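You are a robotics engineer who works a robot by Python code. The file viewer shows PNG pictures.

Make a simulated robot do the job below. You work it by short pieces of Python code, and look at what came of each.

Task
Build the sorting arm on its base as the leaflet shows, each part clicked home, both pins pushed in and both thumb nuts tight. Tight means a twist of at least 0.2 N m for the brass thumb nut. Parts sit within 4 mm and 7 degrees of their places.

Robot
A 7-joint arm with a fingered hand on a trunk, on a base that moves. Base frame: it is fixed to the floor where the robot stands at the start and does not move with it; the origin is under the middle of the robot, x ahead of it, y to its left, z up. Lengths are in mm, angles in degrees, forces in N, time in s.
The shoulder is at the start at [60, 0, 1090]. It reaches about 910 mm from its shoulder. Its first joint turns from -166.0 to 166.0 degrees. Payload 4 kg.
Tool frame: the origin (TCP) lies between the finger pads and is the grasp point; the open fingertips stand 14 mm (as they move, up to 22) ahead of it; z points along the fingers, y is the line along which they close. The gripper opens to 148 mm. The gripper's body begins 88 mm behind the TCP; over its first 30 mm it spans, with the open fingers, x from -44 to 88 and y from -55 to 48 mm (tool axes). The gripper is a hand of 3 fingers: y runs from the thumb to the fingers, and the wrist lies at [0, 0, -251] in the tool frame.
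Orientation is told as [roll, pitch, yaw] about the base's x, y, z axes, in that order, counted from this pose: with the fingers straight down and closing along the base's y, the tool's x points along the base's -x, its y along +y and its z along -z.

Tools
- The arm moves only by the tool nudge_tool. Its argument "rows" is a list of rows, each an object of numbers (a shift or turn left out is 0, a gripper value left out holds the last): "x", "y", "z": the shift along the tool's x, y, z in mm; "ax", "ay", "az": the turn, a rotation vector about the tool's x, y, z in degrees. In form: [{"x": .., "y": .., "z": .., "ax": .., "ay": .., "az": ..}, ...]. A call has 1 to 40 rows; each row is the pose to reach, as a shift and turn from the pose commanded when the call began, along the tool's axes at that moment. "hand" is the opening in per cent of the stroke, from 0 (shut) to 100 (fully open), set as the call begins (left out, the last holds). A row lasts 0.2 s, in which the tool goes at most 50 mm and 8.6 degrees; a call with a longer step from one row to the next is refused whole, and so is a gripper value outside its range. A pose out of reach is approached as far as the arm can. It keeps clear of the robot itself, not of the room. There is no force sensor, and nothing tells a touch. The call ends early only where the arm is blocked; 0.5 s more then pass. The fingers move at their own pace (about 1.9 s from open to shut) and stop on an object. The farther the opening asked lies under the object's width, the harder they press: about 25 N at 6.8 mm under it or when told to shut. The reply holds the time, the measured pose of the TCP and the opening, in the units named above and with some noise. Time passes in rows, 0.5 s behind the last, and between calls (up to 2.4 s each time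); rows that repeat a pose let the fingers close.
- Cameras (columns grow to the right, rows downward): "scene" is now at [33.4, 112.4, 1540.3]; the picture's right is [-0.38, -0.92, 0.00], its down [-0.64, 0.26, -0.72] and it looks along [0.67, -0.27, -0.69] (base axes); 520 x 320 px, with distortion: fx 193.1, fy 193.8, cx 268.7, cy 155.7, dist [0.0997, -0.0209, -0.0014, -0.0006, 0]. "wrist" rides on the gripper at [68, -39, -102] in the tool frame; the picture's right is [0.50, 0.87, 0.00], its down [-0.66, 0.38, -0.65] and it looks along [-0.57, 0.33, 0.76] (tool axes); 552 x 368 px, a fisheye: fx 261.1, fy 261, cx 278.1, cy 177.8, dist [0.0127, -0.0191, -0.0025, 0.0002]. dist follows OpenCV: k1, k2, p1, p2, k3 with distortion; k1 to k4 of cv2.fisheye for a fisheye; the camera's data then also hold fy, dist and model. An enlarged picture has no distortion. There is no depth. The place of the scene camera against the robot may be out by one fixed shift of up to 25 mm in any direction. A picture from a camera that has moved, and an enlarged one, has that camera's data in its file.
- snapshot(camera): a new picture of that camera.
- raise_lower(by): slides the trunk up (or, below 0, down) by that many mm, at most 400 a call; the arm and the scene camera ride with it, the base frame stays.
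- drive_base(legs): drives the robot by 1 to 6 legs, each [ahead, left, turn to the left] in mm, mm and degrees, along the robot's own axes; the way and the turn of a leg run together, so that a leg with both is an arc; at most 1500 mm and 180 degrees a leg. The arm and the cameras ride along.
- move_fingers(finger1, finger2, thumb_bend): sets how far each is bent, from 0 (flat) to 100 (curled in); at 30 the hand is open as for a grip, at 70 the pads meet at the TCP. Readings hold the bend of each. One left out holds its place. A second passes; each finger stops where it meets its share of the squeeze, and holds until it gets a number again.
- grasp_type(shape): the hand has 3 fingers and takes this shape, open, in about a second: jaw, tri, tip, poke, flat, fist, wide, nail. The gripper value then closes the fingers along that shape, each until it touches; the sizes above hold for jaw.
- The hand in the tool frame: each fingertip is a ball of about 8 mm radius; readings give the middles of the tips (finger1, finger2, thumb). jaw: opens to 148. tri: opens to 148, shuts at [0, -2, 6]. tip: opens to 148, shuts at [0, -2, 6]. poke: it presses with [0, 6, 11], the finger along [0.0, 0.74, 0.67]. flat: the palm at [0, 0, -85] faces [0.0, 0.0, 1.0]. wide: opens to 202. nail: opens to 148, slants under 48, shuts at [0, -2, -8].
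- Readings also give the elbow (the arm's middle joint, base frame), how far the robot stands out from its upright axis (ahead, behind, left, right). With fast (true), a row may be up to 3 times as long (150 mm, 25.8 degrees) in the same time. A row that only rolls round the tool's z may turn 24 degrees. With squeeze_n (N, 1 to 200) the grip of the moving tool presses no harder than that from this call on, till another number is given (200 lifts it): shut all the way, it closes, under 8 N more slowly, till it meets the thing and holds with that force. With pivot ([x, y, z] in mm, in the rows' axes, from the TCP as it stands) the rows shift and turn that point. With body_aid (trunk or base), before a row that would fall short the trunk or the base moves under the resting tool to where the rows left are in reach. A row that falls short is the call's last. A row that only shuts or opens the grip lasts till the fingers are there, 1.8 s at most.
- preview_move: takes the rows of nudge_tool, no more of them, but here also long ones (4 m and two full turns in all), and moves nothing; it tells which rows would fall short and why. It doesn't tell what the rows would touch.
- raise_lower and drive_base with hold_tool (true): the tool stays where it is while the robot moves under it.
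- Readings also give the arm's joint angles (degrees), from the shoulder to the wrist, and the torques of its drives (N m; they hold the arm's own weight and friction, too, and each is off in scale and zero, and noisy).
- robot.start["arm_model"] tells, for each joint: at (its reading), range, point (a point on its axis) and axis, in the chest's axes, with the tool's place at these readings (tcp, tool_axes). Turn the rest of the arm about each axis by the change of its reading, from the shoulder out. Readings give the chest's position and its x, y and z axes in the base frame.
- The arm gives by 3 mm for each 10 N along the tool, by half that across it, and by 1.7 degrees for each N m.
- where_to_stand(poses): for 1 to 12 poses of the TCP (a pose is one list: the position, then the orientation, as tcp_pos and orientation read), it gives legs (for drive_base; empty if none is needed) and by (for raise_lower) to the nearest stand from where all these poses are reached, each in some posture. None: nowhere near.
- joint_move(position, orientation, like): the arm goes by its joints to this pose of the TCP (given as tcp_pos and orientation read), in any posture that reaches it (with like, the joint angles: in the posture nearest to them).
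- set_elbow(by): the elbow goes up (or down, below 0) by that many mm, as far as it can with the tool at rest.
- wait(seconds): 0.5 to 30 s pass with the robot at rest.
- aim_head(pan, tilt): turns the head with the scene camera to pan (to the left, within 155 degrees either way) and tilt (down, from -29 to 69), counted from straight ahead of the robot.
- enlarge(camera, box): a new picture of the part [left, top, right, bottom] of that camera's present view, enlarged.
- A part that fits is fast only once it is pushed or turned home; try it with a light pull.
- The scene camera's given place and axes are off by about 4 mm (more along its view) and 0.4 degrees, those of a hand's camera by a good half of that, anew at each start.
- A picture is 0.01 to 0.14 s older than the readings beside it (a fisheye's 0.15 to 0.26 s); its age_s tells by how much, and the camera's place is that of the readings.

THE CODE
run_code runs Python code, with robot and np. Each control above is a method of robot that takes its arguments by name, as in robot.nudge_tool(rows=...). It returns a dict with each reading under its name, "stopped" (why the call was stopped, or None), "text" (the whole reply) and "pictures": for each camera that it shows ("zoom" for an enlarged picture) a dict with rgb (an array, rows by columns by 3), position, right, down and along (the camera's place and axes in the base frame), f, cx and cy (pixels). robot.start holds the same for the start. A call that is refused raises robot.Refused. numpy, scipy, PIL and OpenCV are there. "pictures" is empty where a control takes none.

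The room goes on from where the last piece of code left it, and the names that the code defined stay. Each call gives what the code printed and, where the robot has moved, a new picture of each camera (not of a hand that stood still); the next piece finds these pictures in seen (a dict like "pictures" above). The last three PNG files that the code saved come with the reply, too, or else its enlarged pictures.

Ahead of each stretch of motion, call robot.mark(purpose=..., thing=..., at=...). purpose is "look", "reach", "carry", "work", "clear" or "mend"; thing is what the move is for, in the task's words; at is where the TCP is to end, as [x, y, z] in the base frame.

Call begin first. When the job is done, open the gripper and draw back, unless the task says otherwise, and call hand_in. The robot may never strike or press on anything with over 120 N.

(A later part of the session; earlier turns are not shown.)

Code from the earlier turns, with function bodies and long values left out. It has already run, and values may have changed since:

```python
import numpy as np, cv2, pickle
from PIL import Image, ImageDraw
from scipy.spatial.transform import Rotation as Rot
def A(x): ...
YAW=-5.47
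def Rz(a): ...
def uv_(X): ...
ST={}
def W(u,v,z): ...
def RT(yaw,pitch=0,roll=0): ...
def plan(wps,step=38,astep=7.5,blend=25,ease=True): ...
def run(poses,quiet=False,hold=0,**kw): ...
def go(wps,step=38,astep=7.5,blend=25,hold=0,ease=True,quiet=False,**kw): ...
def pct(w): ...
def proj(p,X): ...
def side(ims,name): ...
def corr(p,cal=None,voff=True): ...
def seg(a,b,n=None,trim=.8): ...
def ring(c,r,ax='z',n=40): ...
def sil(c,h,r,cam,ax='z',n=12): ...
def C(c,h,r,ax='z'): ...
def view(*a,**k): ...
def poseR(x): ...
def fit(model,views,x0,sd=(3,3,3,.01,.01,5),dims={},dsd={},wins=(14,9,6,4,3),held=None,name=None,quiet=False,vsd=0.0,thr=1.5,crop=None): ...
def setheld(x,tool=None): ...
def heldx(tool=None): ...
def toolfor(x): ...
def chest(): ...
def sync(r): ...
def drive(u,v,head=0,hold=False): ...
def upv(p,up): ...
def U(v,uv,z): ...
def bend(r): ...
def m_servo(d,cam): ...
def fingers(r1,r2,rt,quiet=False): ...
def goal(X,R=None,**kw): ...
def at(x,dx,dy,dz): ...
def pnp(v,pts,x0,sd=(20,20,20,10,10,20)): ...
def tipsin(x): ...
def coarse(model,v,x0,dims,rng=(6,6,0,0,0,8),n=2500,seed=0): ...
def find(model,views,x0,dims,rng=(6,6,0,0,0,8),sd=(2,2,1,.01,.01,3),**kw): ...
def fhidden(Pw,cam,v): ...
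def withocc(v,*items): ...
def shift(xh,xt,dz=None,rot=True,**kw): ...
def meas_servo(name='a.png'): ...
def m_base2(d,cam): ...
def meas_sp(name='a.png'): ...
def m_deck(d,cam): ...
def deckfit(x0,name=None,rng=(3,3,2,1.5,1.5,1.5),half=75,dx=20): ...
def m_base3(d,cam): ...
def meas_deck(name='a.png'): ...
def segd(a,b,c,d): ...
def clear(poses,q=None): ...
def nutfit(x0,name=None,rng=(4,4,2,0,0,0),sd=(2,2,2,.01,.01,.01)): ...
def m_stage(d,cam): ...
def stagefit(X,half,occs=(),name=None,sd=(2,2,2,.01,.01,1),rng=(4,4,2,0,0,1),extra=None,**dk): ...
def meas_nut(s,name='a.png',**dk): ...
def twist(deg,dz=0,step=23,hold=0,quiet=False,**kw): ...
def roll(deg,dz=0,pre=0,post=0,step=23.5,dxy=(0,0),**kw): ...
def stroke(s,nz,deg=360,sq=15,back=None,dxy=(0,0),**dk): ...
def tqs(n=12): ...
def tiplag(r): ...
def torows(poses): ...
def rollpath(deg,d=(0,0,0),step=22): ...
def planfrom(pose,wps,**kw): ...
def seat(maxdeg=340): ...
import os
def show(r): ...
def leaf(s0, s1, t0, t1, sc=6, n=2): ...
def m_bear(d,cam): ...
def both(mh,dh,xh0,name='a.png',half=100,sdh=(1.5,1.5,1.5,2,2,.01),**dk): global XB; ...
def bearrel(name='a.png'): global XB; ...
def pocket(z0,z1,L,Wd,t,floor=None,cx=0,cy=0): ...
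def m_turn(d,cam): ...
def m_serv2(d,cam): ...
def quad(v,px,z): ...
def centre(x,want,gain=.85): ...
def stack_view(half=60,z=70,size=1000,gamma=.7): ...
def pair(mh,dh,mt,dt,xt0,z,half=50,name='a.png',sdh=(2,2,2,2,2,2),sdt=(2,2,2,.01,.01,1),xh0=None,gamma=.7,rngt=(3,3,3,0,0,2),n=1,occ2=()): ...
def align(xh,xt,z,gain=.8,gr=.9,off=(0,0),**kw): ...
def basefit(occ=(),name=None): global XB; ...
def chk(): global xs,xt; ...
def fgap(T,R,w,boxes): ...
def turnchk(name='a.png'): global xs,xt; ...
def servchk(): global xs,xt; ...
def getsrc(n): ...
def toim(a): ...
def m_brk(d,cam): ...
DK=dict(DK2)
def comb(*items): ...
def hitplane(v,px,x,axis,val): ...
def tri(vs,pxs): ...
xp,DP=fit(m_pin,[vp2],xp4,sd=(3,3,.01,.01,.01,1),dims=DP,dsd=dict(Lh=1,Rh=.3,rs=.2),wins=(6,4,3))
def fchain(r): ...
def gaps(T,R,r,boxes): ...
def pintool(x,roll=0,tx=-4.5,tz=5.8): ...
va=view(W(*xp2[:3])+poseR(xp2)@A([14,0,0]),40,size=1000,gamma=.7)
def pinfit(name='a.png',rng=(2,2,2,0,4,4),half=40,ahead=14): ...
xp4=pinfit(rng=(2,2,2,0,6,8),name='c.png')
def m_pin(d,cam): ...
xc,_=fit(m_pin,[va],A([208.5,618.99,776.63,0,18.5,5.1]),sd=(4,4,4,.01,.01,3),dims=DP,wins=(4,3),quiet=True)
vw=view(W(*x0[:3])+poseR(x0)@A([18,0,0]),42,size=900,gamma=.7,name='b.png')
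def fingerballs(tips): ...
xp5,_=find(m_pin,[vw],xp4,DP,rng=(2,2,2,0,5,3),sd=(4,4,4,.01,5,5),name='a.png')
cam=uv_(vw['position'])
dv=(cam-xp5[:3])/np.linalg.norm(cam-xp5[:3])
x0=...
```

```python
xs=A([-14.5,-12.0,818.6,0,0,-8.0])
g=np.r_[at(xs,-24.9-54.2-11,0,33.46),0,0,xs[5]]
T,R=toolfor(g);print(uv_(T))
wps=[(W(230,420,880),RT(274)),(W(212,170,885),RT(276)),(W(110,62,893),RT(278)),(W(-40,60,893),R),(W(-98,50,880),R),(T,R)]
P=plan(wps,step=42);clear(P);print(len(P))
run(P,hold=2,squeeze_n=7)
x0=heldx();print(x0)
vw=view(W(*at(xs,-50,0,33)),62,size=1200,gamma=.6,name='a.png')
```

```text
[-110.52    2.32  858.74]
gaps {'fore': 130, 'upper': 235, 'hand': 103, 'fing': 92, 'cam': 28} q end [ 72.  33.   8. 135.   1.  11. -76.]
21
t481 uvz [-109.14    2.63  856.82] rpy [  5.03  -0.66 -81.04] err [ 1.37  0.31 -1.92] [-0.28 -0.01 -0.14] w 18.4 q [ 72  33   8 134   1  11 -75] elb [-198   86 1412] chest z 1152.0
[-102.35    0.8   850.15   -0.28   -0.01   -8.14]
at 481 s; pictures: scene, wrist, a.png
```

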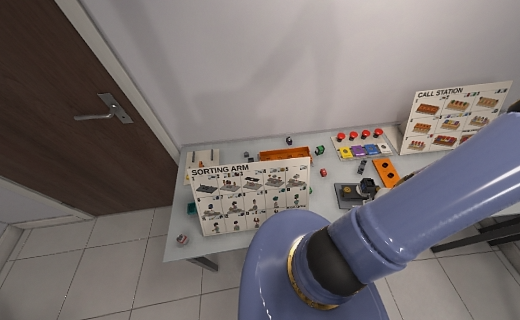

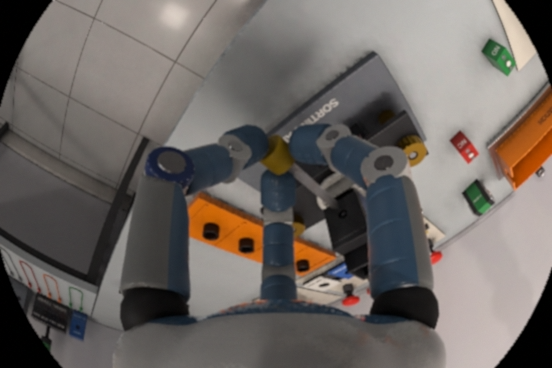

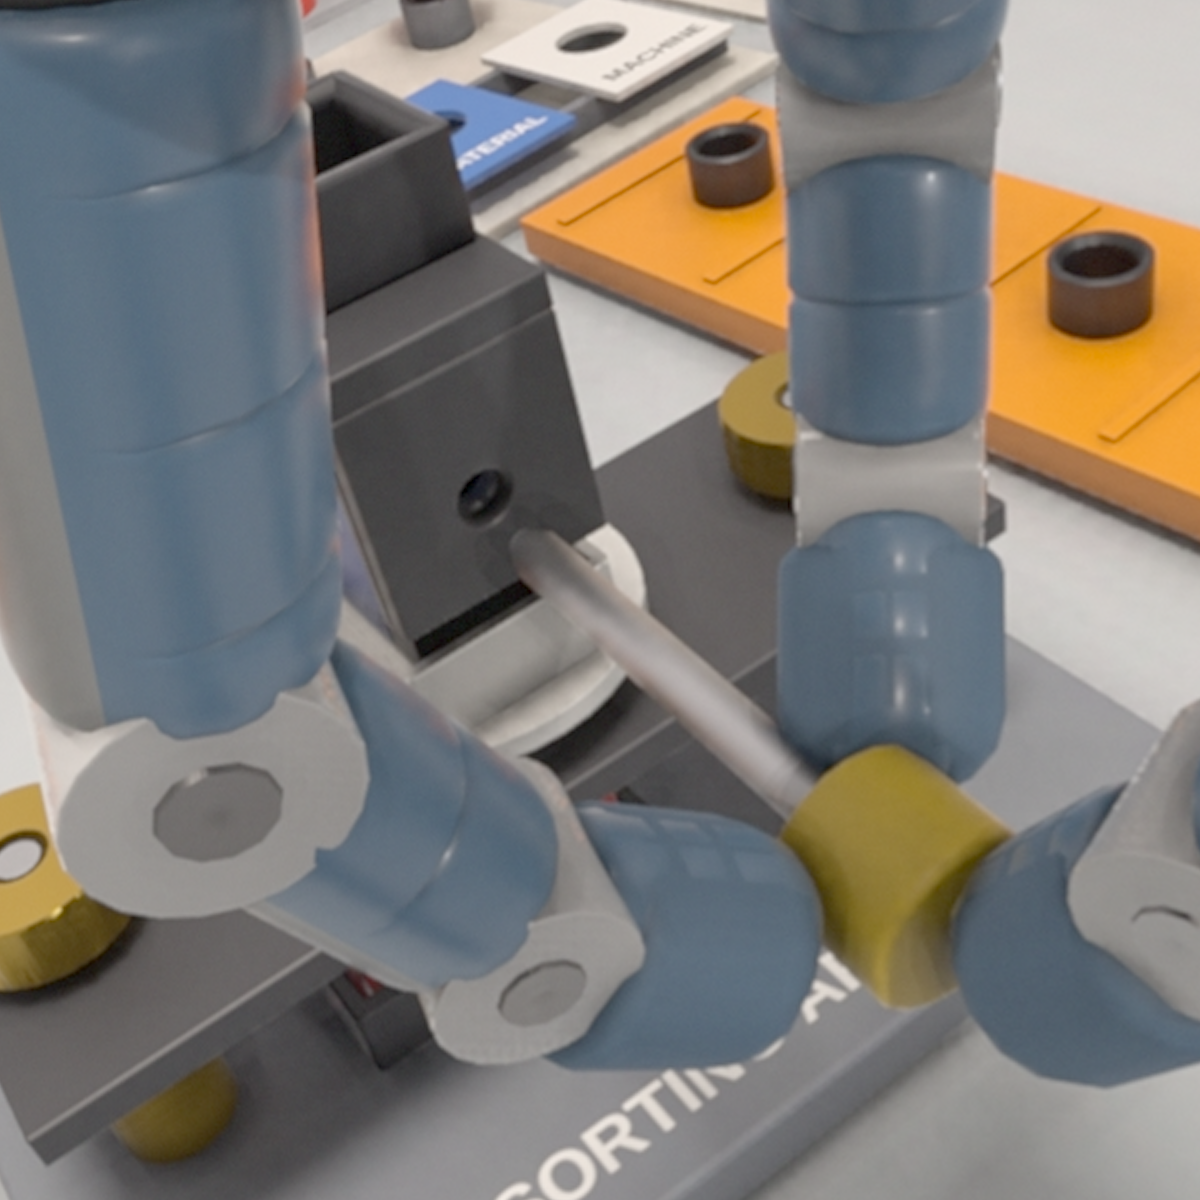

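```python
def m_brkh(d,cam):
    E,occ=m_brk(d,cam)
    E+=ring((-d['L']/2,0,d['zh']),d['rh'],'x',40)+[seg((-d['L']/2,-d['W']/2,d['H']-d['tp']),(-d['L']/2,d['W']/2,d['H']-d['tp']))]
    return E,occ
DK.update(zh=12.5,rh=3.8)
vw=view(W(*at(xs,-52,0,36)),52,size=1200,gamma=.55,n=2)
xpn,_=find(m_pin,[vw],heldx(),DP,rng=(2,2,2,0,5,5),sd=(4,4,4,.01,5,5),name='b.png')
xk0=np.r_[at(xs,0,0,20.3),0,0,xs[5]]
xk,DKh=find(m_brkh,[withocc(vw,(xpn,m_pin,DP))],xk0,DK,rng=(3,3,3,0,0,2),sd=(3,3,3,.01,.01,1),dsd=dict(zh=1.5,rh=.5),name='c.png')
def pinerr(xp,xk,D):
    M=poseR(A(xk));o=(W(*xp[:3])-W(*xk[:3]))@M-[-D['L']/2,0,D['zh']];a=poseR(A(xp))[:,0]@M
    tip=o+a*DP['Lt'];print('tip-hole',tip,'head-hole',o,'yaw,elev',np.degrees([np.arctan2(a[1],a[0]),np.arcsin(a[2])]));return tip,o,a
pinerr(xpn,xk,DKh);print(poseR(xpn)[:,0]@ST['R'],tipsin(xpn))
vs=view(W(*at(xs,-50,0,33)),60,cam='scene',size=600,gamma=.6,n=2,name='d.png')
side([Image.open('b.png').resize((900,900)),Image.open('c.png').resize((900,900))],'a.png');os.remove('b.png');os.remove('c.png')
```

```text
fit [-102.51    1.64  849.41   -0.28   -2.1    -9.01] +- [0.25 0.22 0.37 0.01 0.2  0.12] {} n [130] rms 0.6
fit [-17.16 -11.4  840.09  -0.     0.    -7.19] +- [0.73 0.55 0.43 0.01 0.01 0.46] {'zh': 13.37, 'rh': 3.42} n [94] rms 0.9
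tip-hole [-7.37  0.53 -2.06] head-hole [-61.41   2.25  -4.05] yaw,elev [-1.83  2.11]
[-0.31  0.95  0.05] [[ -2.95  14.33   3.03]
 [  5.66  -9.9    2.99]
 [-20.63  -4.24   1.56]]
at 481 s; pictures: d.png, a.png
```

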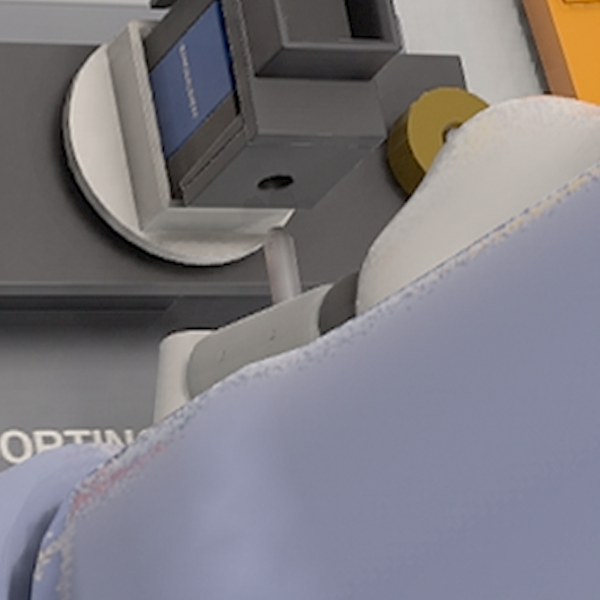

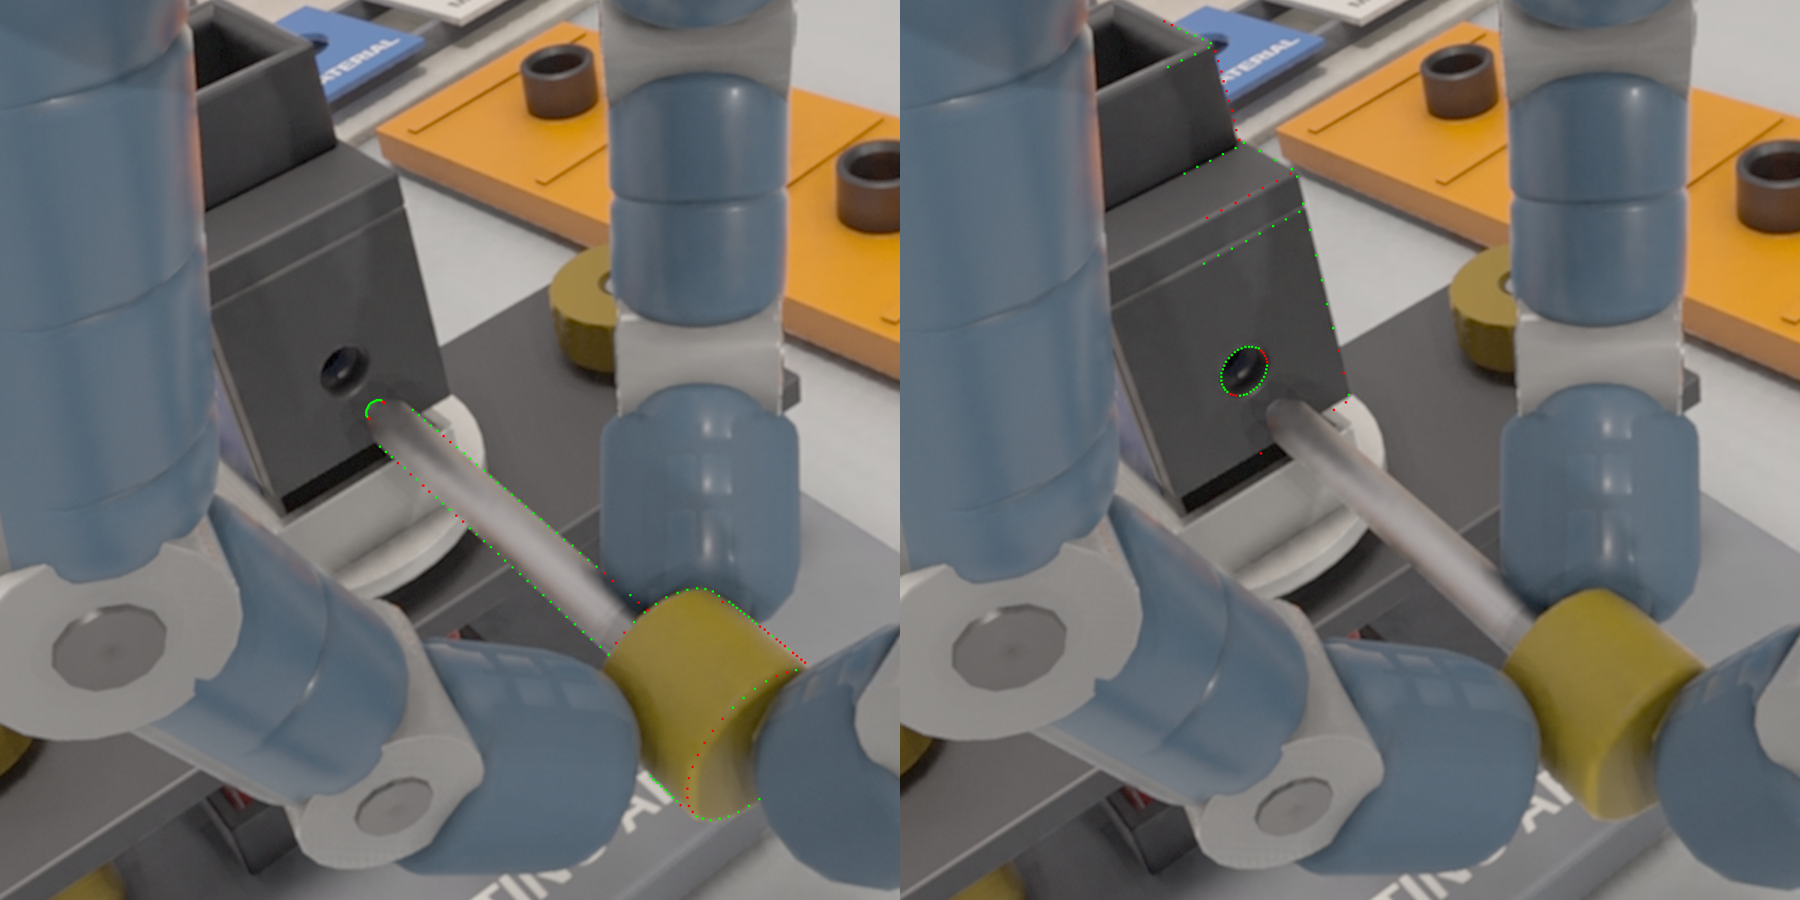

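```python
Hh=W(*xk[:3])+poseR(xk)@A([-DKh['L']/2,0,DKh['zh']]);Tp=W(*xpn[:3])+poseR(xpn)@A([DP['Lt'],0,0])
w2=view((Hh+Tp)/2,16,size=900,gamma=.45,n=4,name='b.png')
s2=view((Hh+Tp)/2,20,cam='scene',size=900,gamma=.5,n=6,name='c.png')
side([Image.open('b.png'),Image.open('c.png')],'a.png');os.remove('b.png');os.remove('c.png');os.remove('d.png') if os.path.exists('d.png') else 0
print(proj(corr(w2),A([Hh,Tp])),proj(corr(s2),A([Hh,Tp])))
```

```text
[[395.06 381.49]
 [505.28 519.19]] [[447.48 364.33]
 [451.52 534.79]]
at 481 s; pictures: a.png
```

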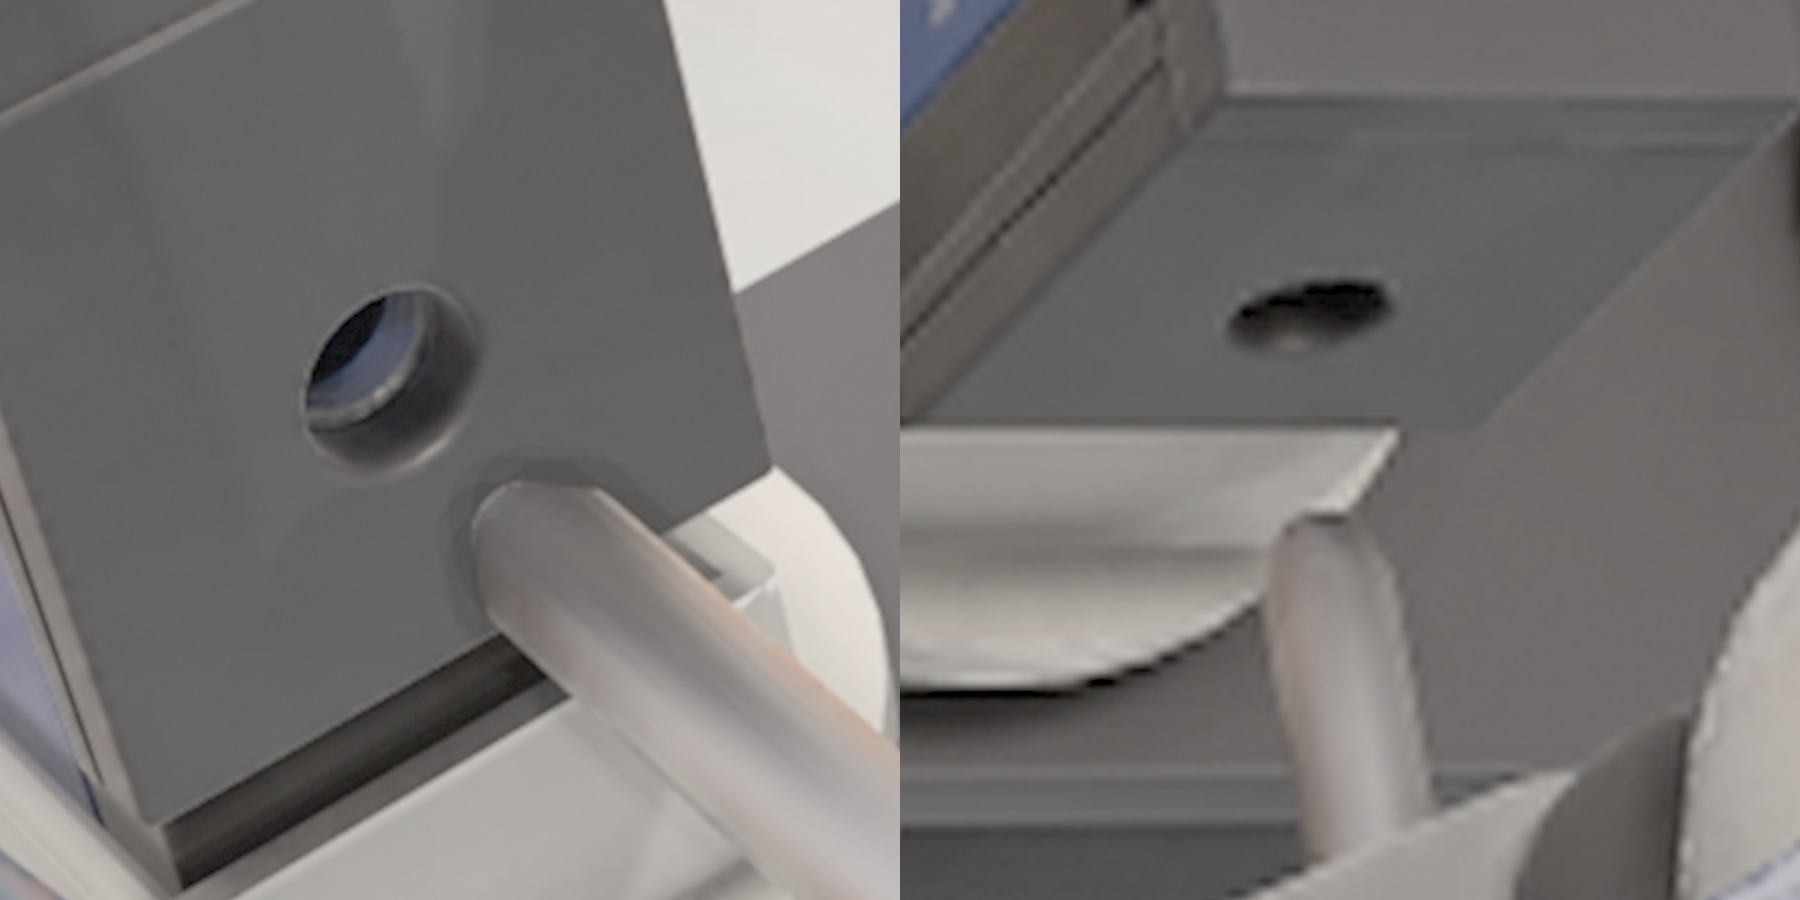

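```python
def diff3(vs_,dpx,X):
    """3-D offset from X whose pixel shifts in the views are dpx"""
    J=[];b=[]
    for v,d in zip(vs_,dpx):
        q=corr(v);p0=proj(q,A([X]))[0];Jv=np.stack([proj(q,A([X+e]))[0]-p0 for e in np.eye(3)],1);s=np.linalg.norm(Jv)/1.41;J.append(Jv/s);b.append(A(d)/s)
    J=np.concatenate(J);b=np.concatenate(b);x=np.linalg.lstsq(J,b,rcond=None)[0];return x,(J@x-b).round(2),np.linalg.svd(J)[1]
d,res_,sv=diff3([w2,s2],[(505-393,519-380),(417-410,527-315)],(Hh+Tp)/2)
print(d@poseR(xk),res_,sv)
print((A(w2['position'])-Hh)@poseR(xk),(A(s2['position'])-Hh)@poseR(xk))
```

```text
[-10.29   1.85   0.07] [-0.09  0.13  0.15 -0.04] [1.41 1.37 0.33]
[-133.41   55.37  100.73] [-312.85  400.74  729.93]
at 481 s; pictures: none, as the robot has not moved
```

```python
robot.mark(purpose='work',thing='first pin',at=list(W(*at(xs,-43,0,39))))
BX=Rz(YAW)@Rz(-7.8)
def pinmove(xp,d_tip,gr=1.0,**kw):
    """shift the pin's tip by d_tip (base-part axes) and turn the pin about its tip on to the hole's axis"""
    a=poseR(A(xp))[:,0];Tp=W(*xp[:3])+a*DP['Lt'];rv=np.cross(a,BX[:,0]);M=Rot.from_rotvec(rv*gr).as_matrix()
    Tn=Tp+BX@A(d_tip)+M@(ST['T']-Tp);setheld(xp);return go([(ST['cT']+Tn-ST['T'],M@ST['cR'])],**kw)
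pinmove(xpn,(7.5,-1.6,0),gr=.9,step=4,hold=2)
def pinlook(Hh):
    x0=heldx();vw=view(W(*x0[:3])+poseR(x0)@A([25,0,0]),42,size=1000,gamma=.55,n=1)
    x,_=find(m_pin,[withocc(vw,(xk,m_brk,DK))],x0,DP,rng=(1.5,1.5,1.5,0,3,3),sd=(4,4,4,.01,5,5));print('axis',poseR(x)[:,0]@BX,'in tool',poseR(x)[:,0]@ST['R']);setheld(x)
    w2=view(Hh,16,size=900,gamma=.45,n=3,name='b.png');s2=view(Hh,20,cam='scene',size=900,gamma=.5,n=5,name='c.png')
    side([Image.open('b.png'),Image.open('c.png')],'a.png');os.remove('b.png');os.remove('c.png');return x,w2,s2
xpn,w2,s2=pinlook(Hh)
```

```text
held [-1.93  5.72  7.96]
t483 uvz [-101.19   -0.9   858.81] rpy [  3.36  -0.03 -79.87] err [ 2.07  0.55 -1.95] [-0.19 -0.15 -0.07] w 17.9 q [ 68  33   6 132   0  14 -73] elb [-183   91 1414] chest z 1152.0
fit [-94.09  -1.99 850.43   0.09  -3.8   -5.79] +- [0.33 0.27 0.48 0.01 0.78 0.37] {} n [113] rms 0.79
axis [1.   0.03 0.07] in tool [-0.27  0.96 -0.01]
held [-2.31  6.29  8.76]
at 483 s; pictures: scene, wrist, a.png
```

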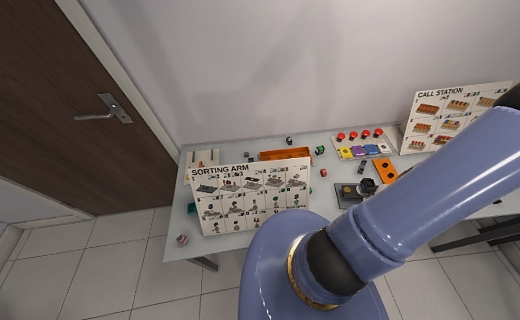

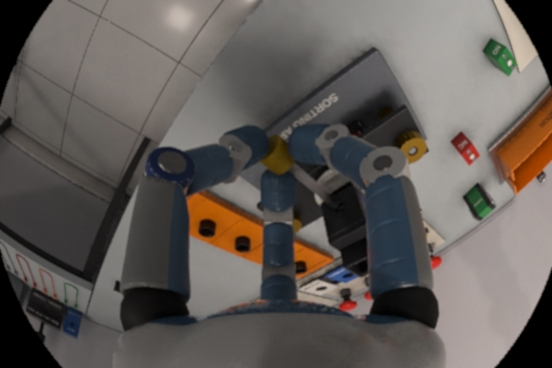

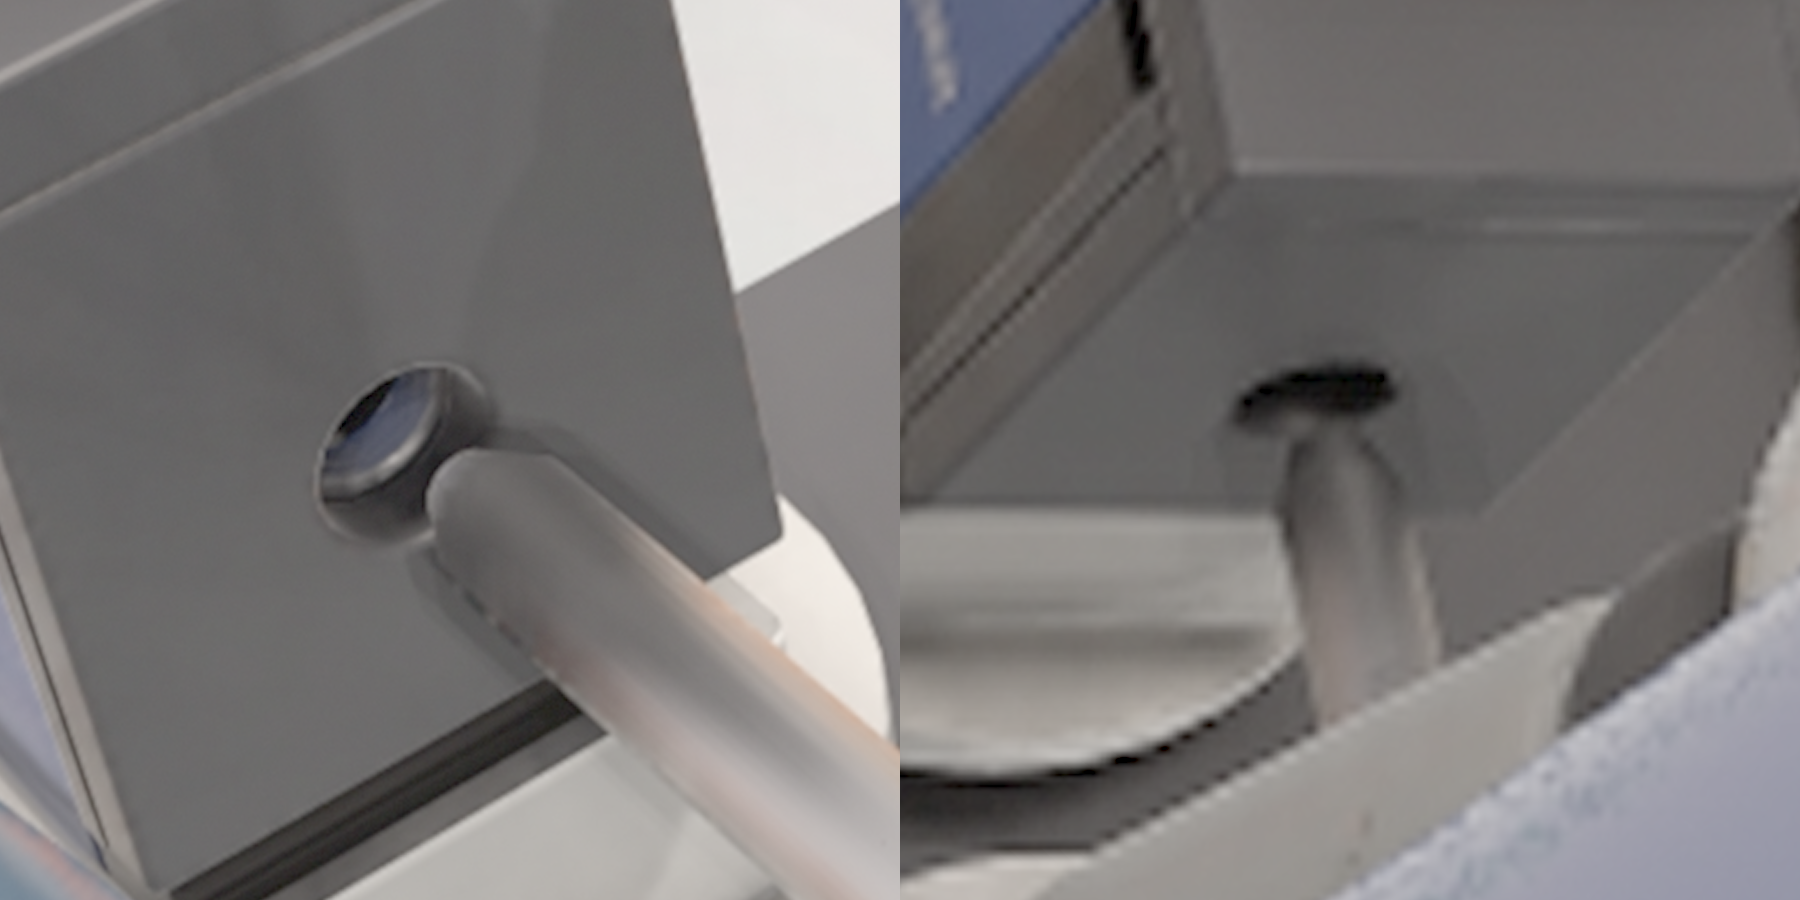

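```python
d,res_,sv=diff3([w2,s2],[(457-405,486-452),(428-413,440-395)],Hh);print(d@BX,res_)
x0=heldx();vw=view(W(*x0[:3])+poseR(x0)@A([25,0,0]),42,size=1000,gamma=.55,n=2)
xpn,_=find(m_pin,[vw],x0,DP,rng=(1.5,1.5,1.5,0,4,3),sd=(4,4,4,.01,5,5),name='a.png');print('axis',poseR(xpn)[:,0]@BX,'in tool',poseR(xpn)[:,0]@ST['R']);setheld(xpn);print(tipsin(xpn))
```

```text
[-1.69 -0.9  -1.13] [-0.  0.  0. -0.]
fit [-94.65  -1.81 850.81   0.09  -0.18  -7.43] +- [0.27 0.24 0.41 0.01 0.2  0.12] {} n [136] rms 0.66
axis [1.   0.01 0.  ] in tool [-0.3   0.95  0.05]
held [-2.03  5.79  8.35]
[[ -2.97  14.41   3.42]
 [  5.46  -9.88   3.4 ]
 [-19.38  -4.     2.77]]
at 483 s; pictures: a.png
```

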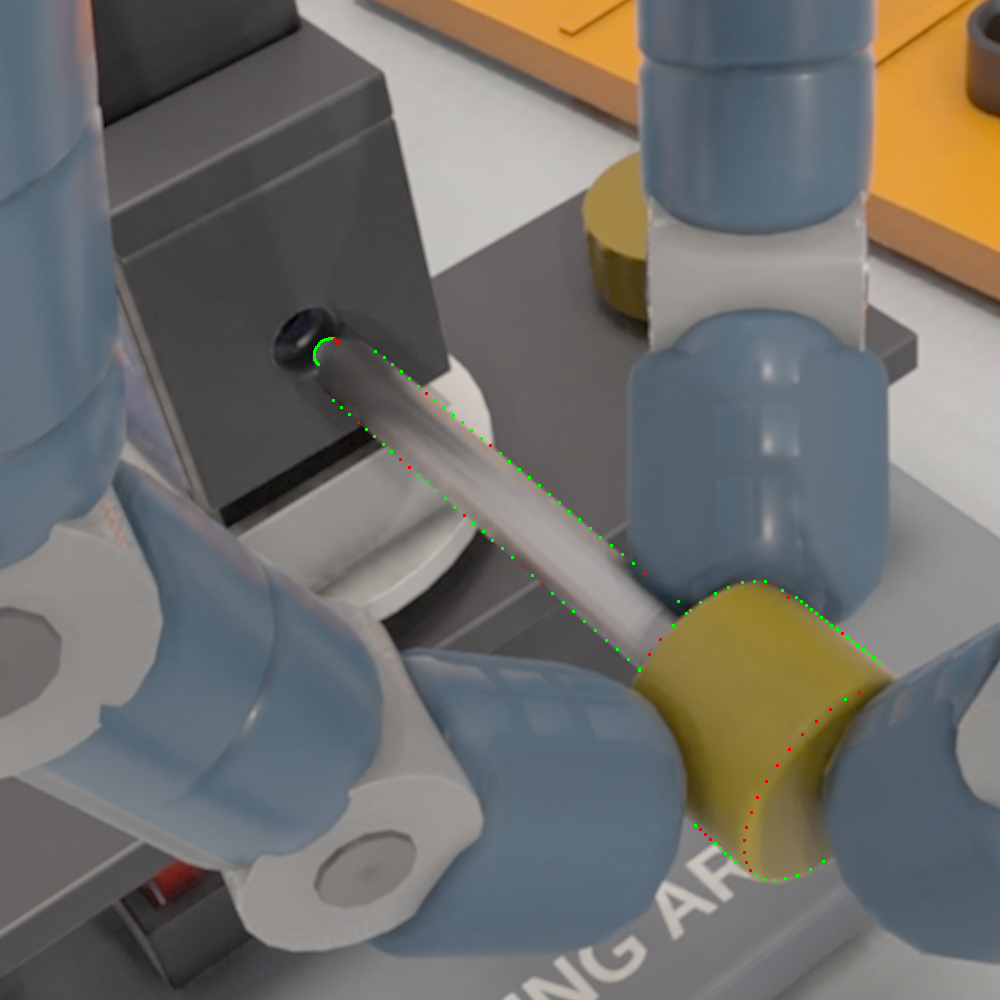

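```python
c=ST['cT'];R=ST['cR']
P=[(c+BX@A([x,.7,.9]),R) for x in (0.5,2.5,5,8,12,16,20,23)]
run(P,hold=1)
vw=view(W(*at(xs,-42,0,34)),48,size=1000,gamma=.55,n=2)
xpn,_=find(m_pin,[withocc(vw,(xk,m_brk,DK))],heldx(),dict(DP,Ls=28),rng=(1.5,1.5,1.5,0,3,3),sd=(4,4,4,.01,5,5),name='a.png');print('axis',poseR(xpn)[:,0]@BX,'in tool',poseR(xpn)[:,0]@ST['R']);setheld(xpn);print(tipsin(xpn),ST['r']['joint torques'])
```

```text
t485 uvz [-79.92  -3.19 860.22] rpy [  3.21   0.12 -80.02] err [ 0.46  0.69 -1.44] [-0.08  0.03 -0.22] w 17.9 q [ 64  34   5 130   1  16 -71] elb [-171   95 1410] chest z 1152.0
fit [-74.39  -3.54 852.85   0.21   4.08  -9.13] +- [0.29 0.24 0.43 0.01 1.03 0.48] {} n [114] rms 0.64
axis [ 1.   -0.02 -0.07] in tool [-0.33  0.94  0.12]
held [-1.32  4.97  7.65]
[[ -2.51  13.9    2.76]
 [  6.57 -10.15   3.1 ]
 [-18.31  -4.93   0.77]] [-0.31, -13.89, 1.14, -2.93, 0.1, 0.03, 0.05]
at 485 s; pictures: scene, wrist, a.png
```

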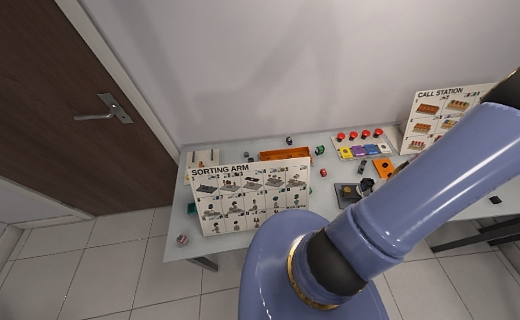

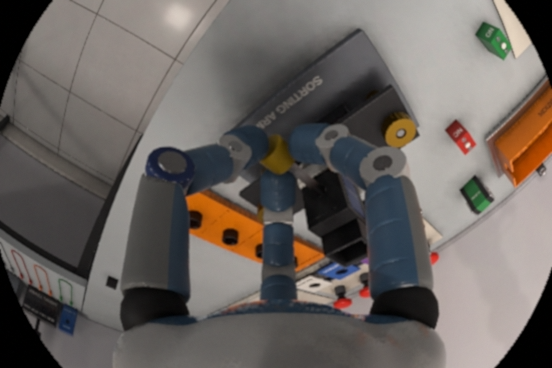

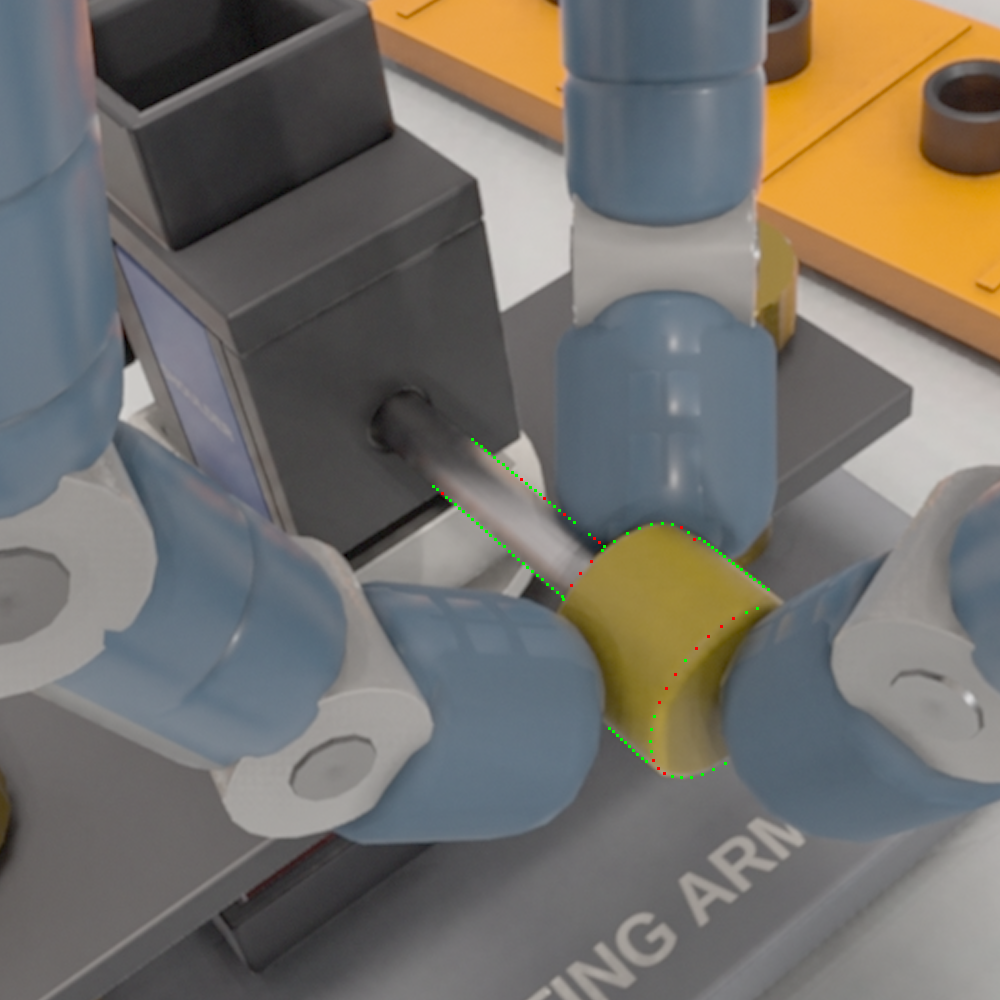

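```python
xk2,_=find(m_brkh,[withocc(vw,(xpn,m_pin,DP))],np.r_[at(xs,0,0,20.3),0,0,-7.8],DKh,rng=(3,3,3,0,0,2),sd=(3,3,3,.01,.01,1),name='a.png')
pinerr(xpn,xk2,DKh)
def ballgap(T,R,tips,x,lo,hi):
    Bs=fingerballs(tips);q=(T+Bs[:,:3]@R.T-W(*x[:3]))@poseR(A(x));d=np.maximum(np.maximum(A(lo)-q,q-A(hi)),0);return (np.linalg.norm(d,axis=1)-Bs[:,3]).reshape(3,-1).min(1).round(1)
for dx in (0,8,12,16,20):
    print(dx,ballgap(ST['T']+BX[:,0]*dx,ST['R'],ST['r']['fingertips'],xk2,(-24.9,-14,0),(24.9,14,36)))
```

```text
fit [-14.55 -11.44 838.53  -0.    -0.    -7.25] +- [0.34 0.28 0.3  0.01 0.01 0.35] {} n [98] rms 0.92
tip-hole [18.47 -1.51 -2.87] head-hole [-35.46   0.29   0.95] yaw,elev [-1.9  -4.06]
0 [27.   7.8 45.2]
8 [19.4  1.1 37.2]
12 [15.5 -1.6 33.2]
16 [11.7 -3.9 29.2]
20 [ 7.9 -6.2 25.2]
at 485 s; pictures: a.png
```

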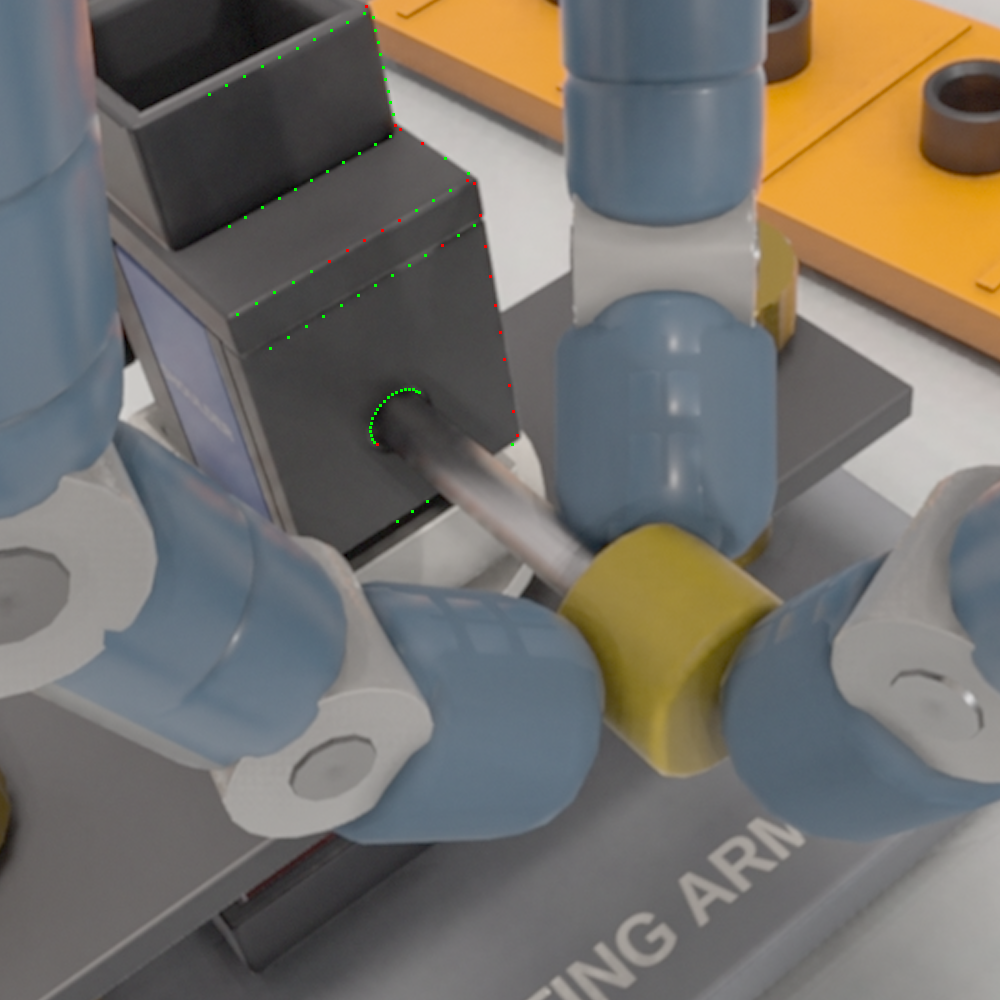

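```python
xk=xk2.copy();xk[5]=-7.7
Hh=W(*xk[:3])+poseR(xk)@A([-DKh['L']/2,0,DKh['zh']])
off=ST['cT']-ST['T'];R1=RT(262.2)
def thumbT(gap,r=40,dz=0): return Hh+BX@A([-gap-13.9-6.8+r,0,6.0+dz])
c=ST['cT'];Rc=ST['cR']
P=[(c,Rc),(c,Rc)]+planfrom((c,Rc),[(thumbT(38)+off*.7,R1)],step=8,astep=6)
P+=[(thumbT(g)+off*.7,R1) for g in (34,29,24,19,14,10,8)]
for T,R in P[2::2]: print(ballgap(T-off*.7,R,[[34.6,20,6],[-34.6,20,6],[0,-40,6]],xk,(-24.9,-14,0),(24.9,14,50)),end=' ')
run(P,hold=1,hand=pct(64),squeeze_n=30)
vw=view(W(*at(xs,-30,0,36)),45,size=1000,gamma=.55,n=2)
x0=np.r_[uv_(Hh-BX[:,0]*8),0,0,-7.8]
xk2,_=find(m_brkh,[withocc(vw,(x0,m_pin,DP))],xk,DKh,rng=(4,3,3,0,0,2),sd=(3,3,3,.01,.01,1),name='b.png')
xpn,_=find(m_pin,[vw],x0,dict(Lh=DP['Lh'],Rh=DP['Rh'],rs=3,Ls=5),rng=(5,2,2,0,0,1),sd=(4,4,4,.01,.01,1),name='c.png');pinerr(xpn,xk2,DKh);print(tipsin(xpn),ST['r']['joint torques'])
side([Image.open('b.png').resize((900,900)),Image.open('c.png').resize((900,900))],'a.png');os.remove('b.png');os.remove('c.png')
```

```text
[28.6  8.7 68. ] [16.  10.1 57.6] [12.  12.  50.1] [12.  12.  41.1] [12.  12.  31.1] [11.9 12.1 22.1] t489 uvz [-28.05  -9.8  858.69] rpy [ -0.02  -0.17 -97.82] err [ 0.29  0.33 -0.22] [-0.16  0.04 -0.02] w 63.5 q [ 46  37  -6 121   9  22 -51] elb [-111  120 1397] chest z 1150.5
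fit [-15.74 -12.35 839.68  -0.    -0.    -8.79] +- [0.06 0.15 0.2  0.01 0.01 0.13] {} n [179] rms 0.76
fit [-45.81  -9.46 850.06  -0.    -0.    -8.64] +- [0.07 0.3  0.45 0.01 0.01 0.34] {} n [131] rms 0.7
tip-hole [48.84 -1.59 -3.  ] head-hole [-5.26 -1.74 -3.  ] yaw,elev [ 0.15 -0.  ]
[[ 37.62  36.51   2.03]
 [ 37.59 -31.7    3.02]
 [-21.79   1.96   2.94]] [-0.36, -14.27, 0.37, -3.21, 0.06, -0.08, 0.06]
at 489 s; pictures: scene, wrist, a.png
```

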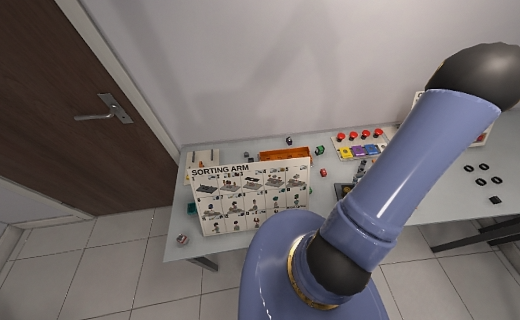

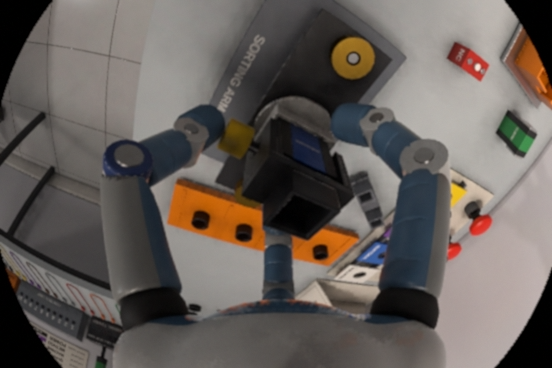

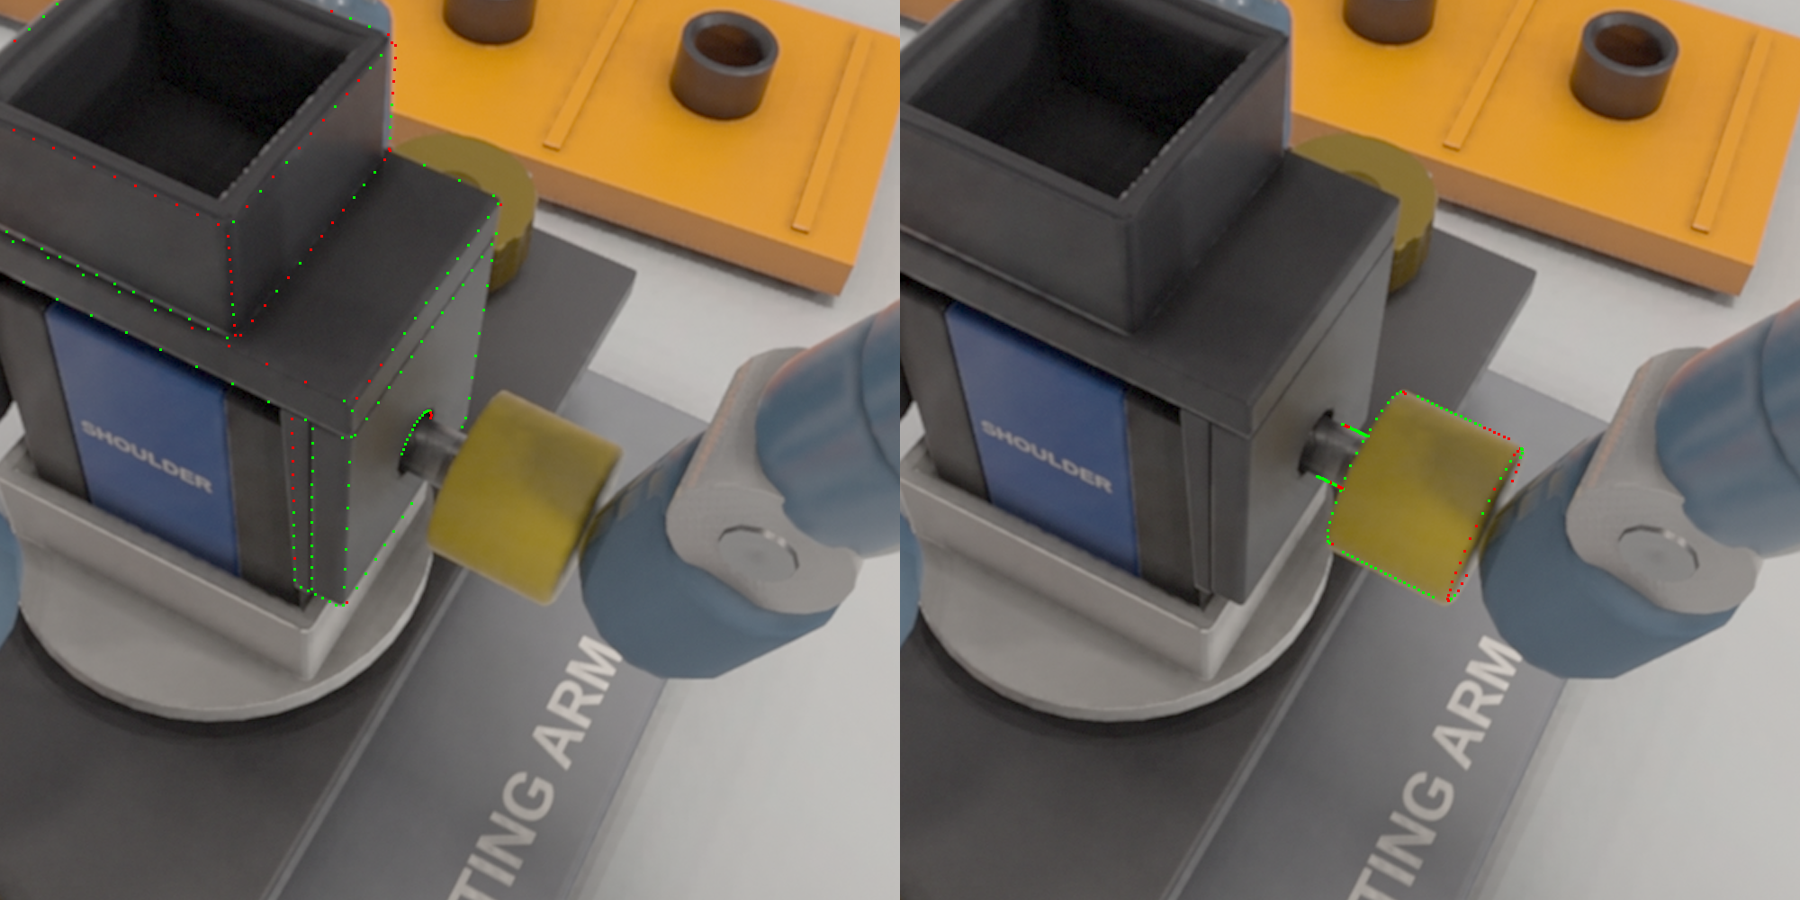

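```python
c=ST['cT'];R=ST['cR']
run([(c+BX@A([x,-.5,-.5]),R) for x in (2.2,4.2,5.5,6.5)],hold=2)
def pinstate(xk,DKh,name='a.png',mk=None):
    mk=mk or m_brkh
    vw=view(W(*at(xk,-25,0,DKh['zh']+3)),40,size=1000,gamma=.55,n=2)
    x0=np.r_[at(xk,-DKh['L']/2-1,0,DKh['zh']),0,0,xk[5]]
    xk2,_=find(mk,[withocc(vw,(x0,m_pin,DP))],xk,DKh,rng=(4,3,3,0,0,2),sd=(3,3,3,.01,.01,1),name='b.png')
    x0=np.r_[at(xk2,-DKh['L']/2-1,0,DKh['zh']),0,0,xk2[5]]
    xpn,_=find(m_pin,[vw],x0,dict(Lh=DP['Lh'],Rh=DP['Rh'],rs=3,Ls=.1),rng=(3,1,1,0,0,1),sd=(4,1,1,.01,.01,1),name='c.png');pinerr(xpn,xk2,DKh);print(tipsin(xpn)[2],ST['r']['joint torques'],ST['r']['fingertips'])
    side([Image.open('b.png').resize((900,900)),Image.fromarray(vw['rgb']).crop((350,300,800,750)).resize((900,900),Image.LANCZOS)],name);os.remove('b.png');os.remove('c.png');return xk2,xpn
xk2,xpn=pinstate(xk2,DKh)
```

```text
t490 uvz [-21.02 -10.12 857.37] rpy [  0.01  -0.22 -97.79] err [ 0.95  1.38 -1.03] [-0.22  0.02  0.01] w 63.4 q [ 46  38  -6 120   9  22 -51] elb [-106  119 1396] chest z 1150.5
fit [-15.08 -11.86 839.63  -0.    -0.    -8.63] +- [0.05 0.16 0.22 0.01 0.01 0.12] {} n [144] rms 0.65
fit [-39.9   -8.18 852.33   0.     0.    -8.78] +- [0.06 0.23 0.34 0.01 0.01 0.42] {} n [89] rms 0.58
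tip-hole [53.91 -0.23 -0.67] head-hole [-0.19 -0.09 -0.67] yaw,elev [-0.15 -0.  ]
[-20.44   0.47  -0.67] [-0.27, -15.2, 0.29, -3.09, 0.08, -0.14, 0.0] [[33.9, 20.5, 6.5], [-34.3, 19.5, 5.7], [0.2, -39.4, 5.7]]
at 490 s; pictures: scene, wrist, a.png
```

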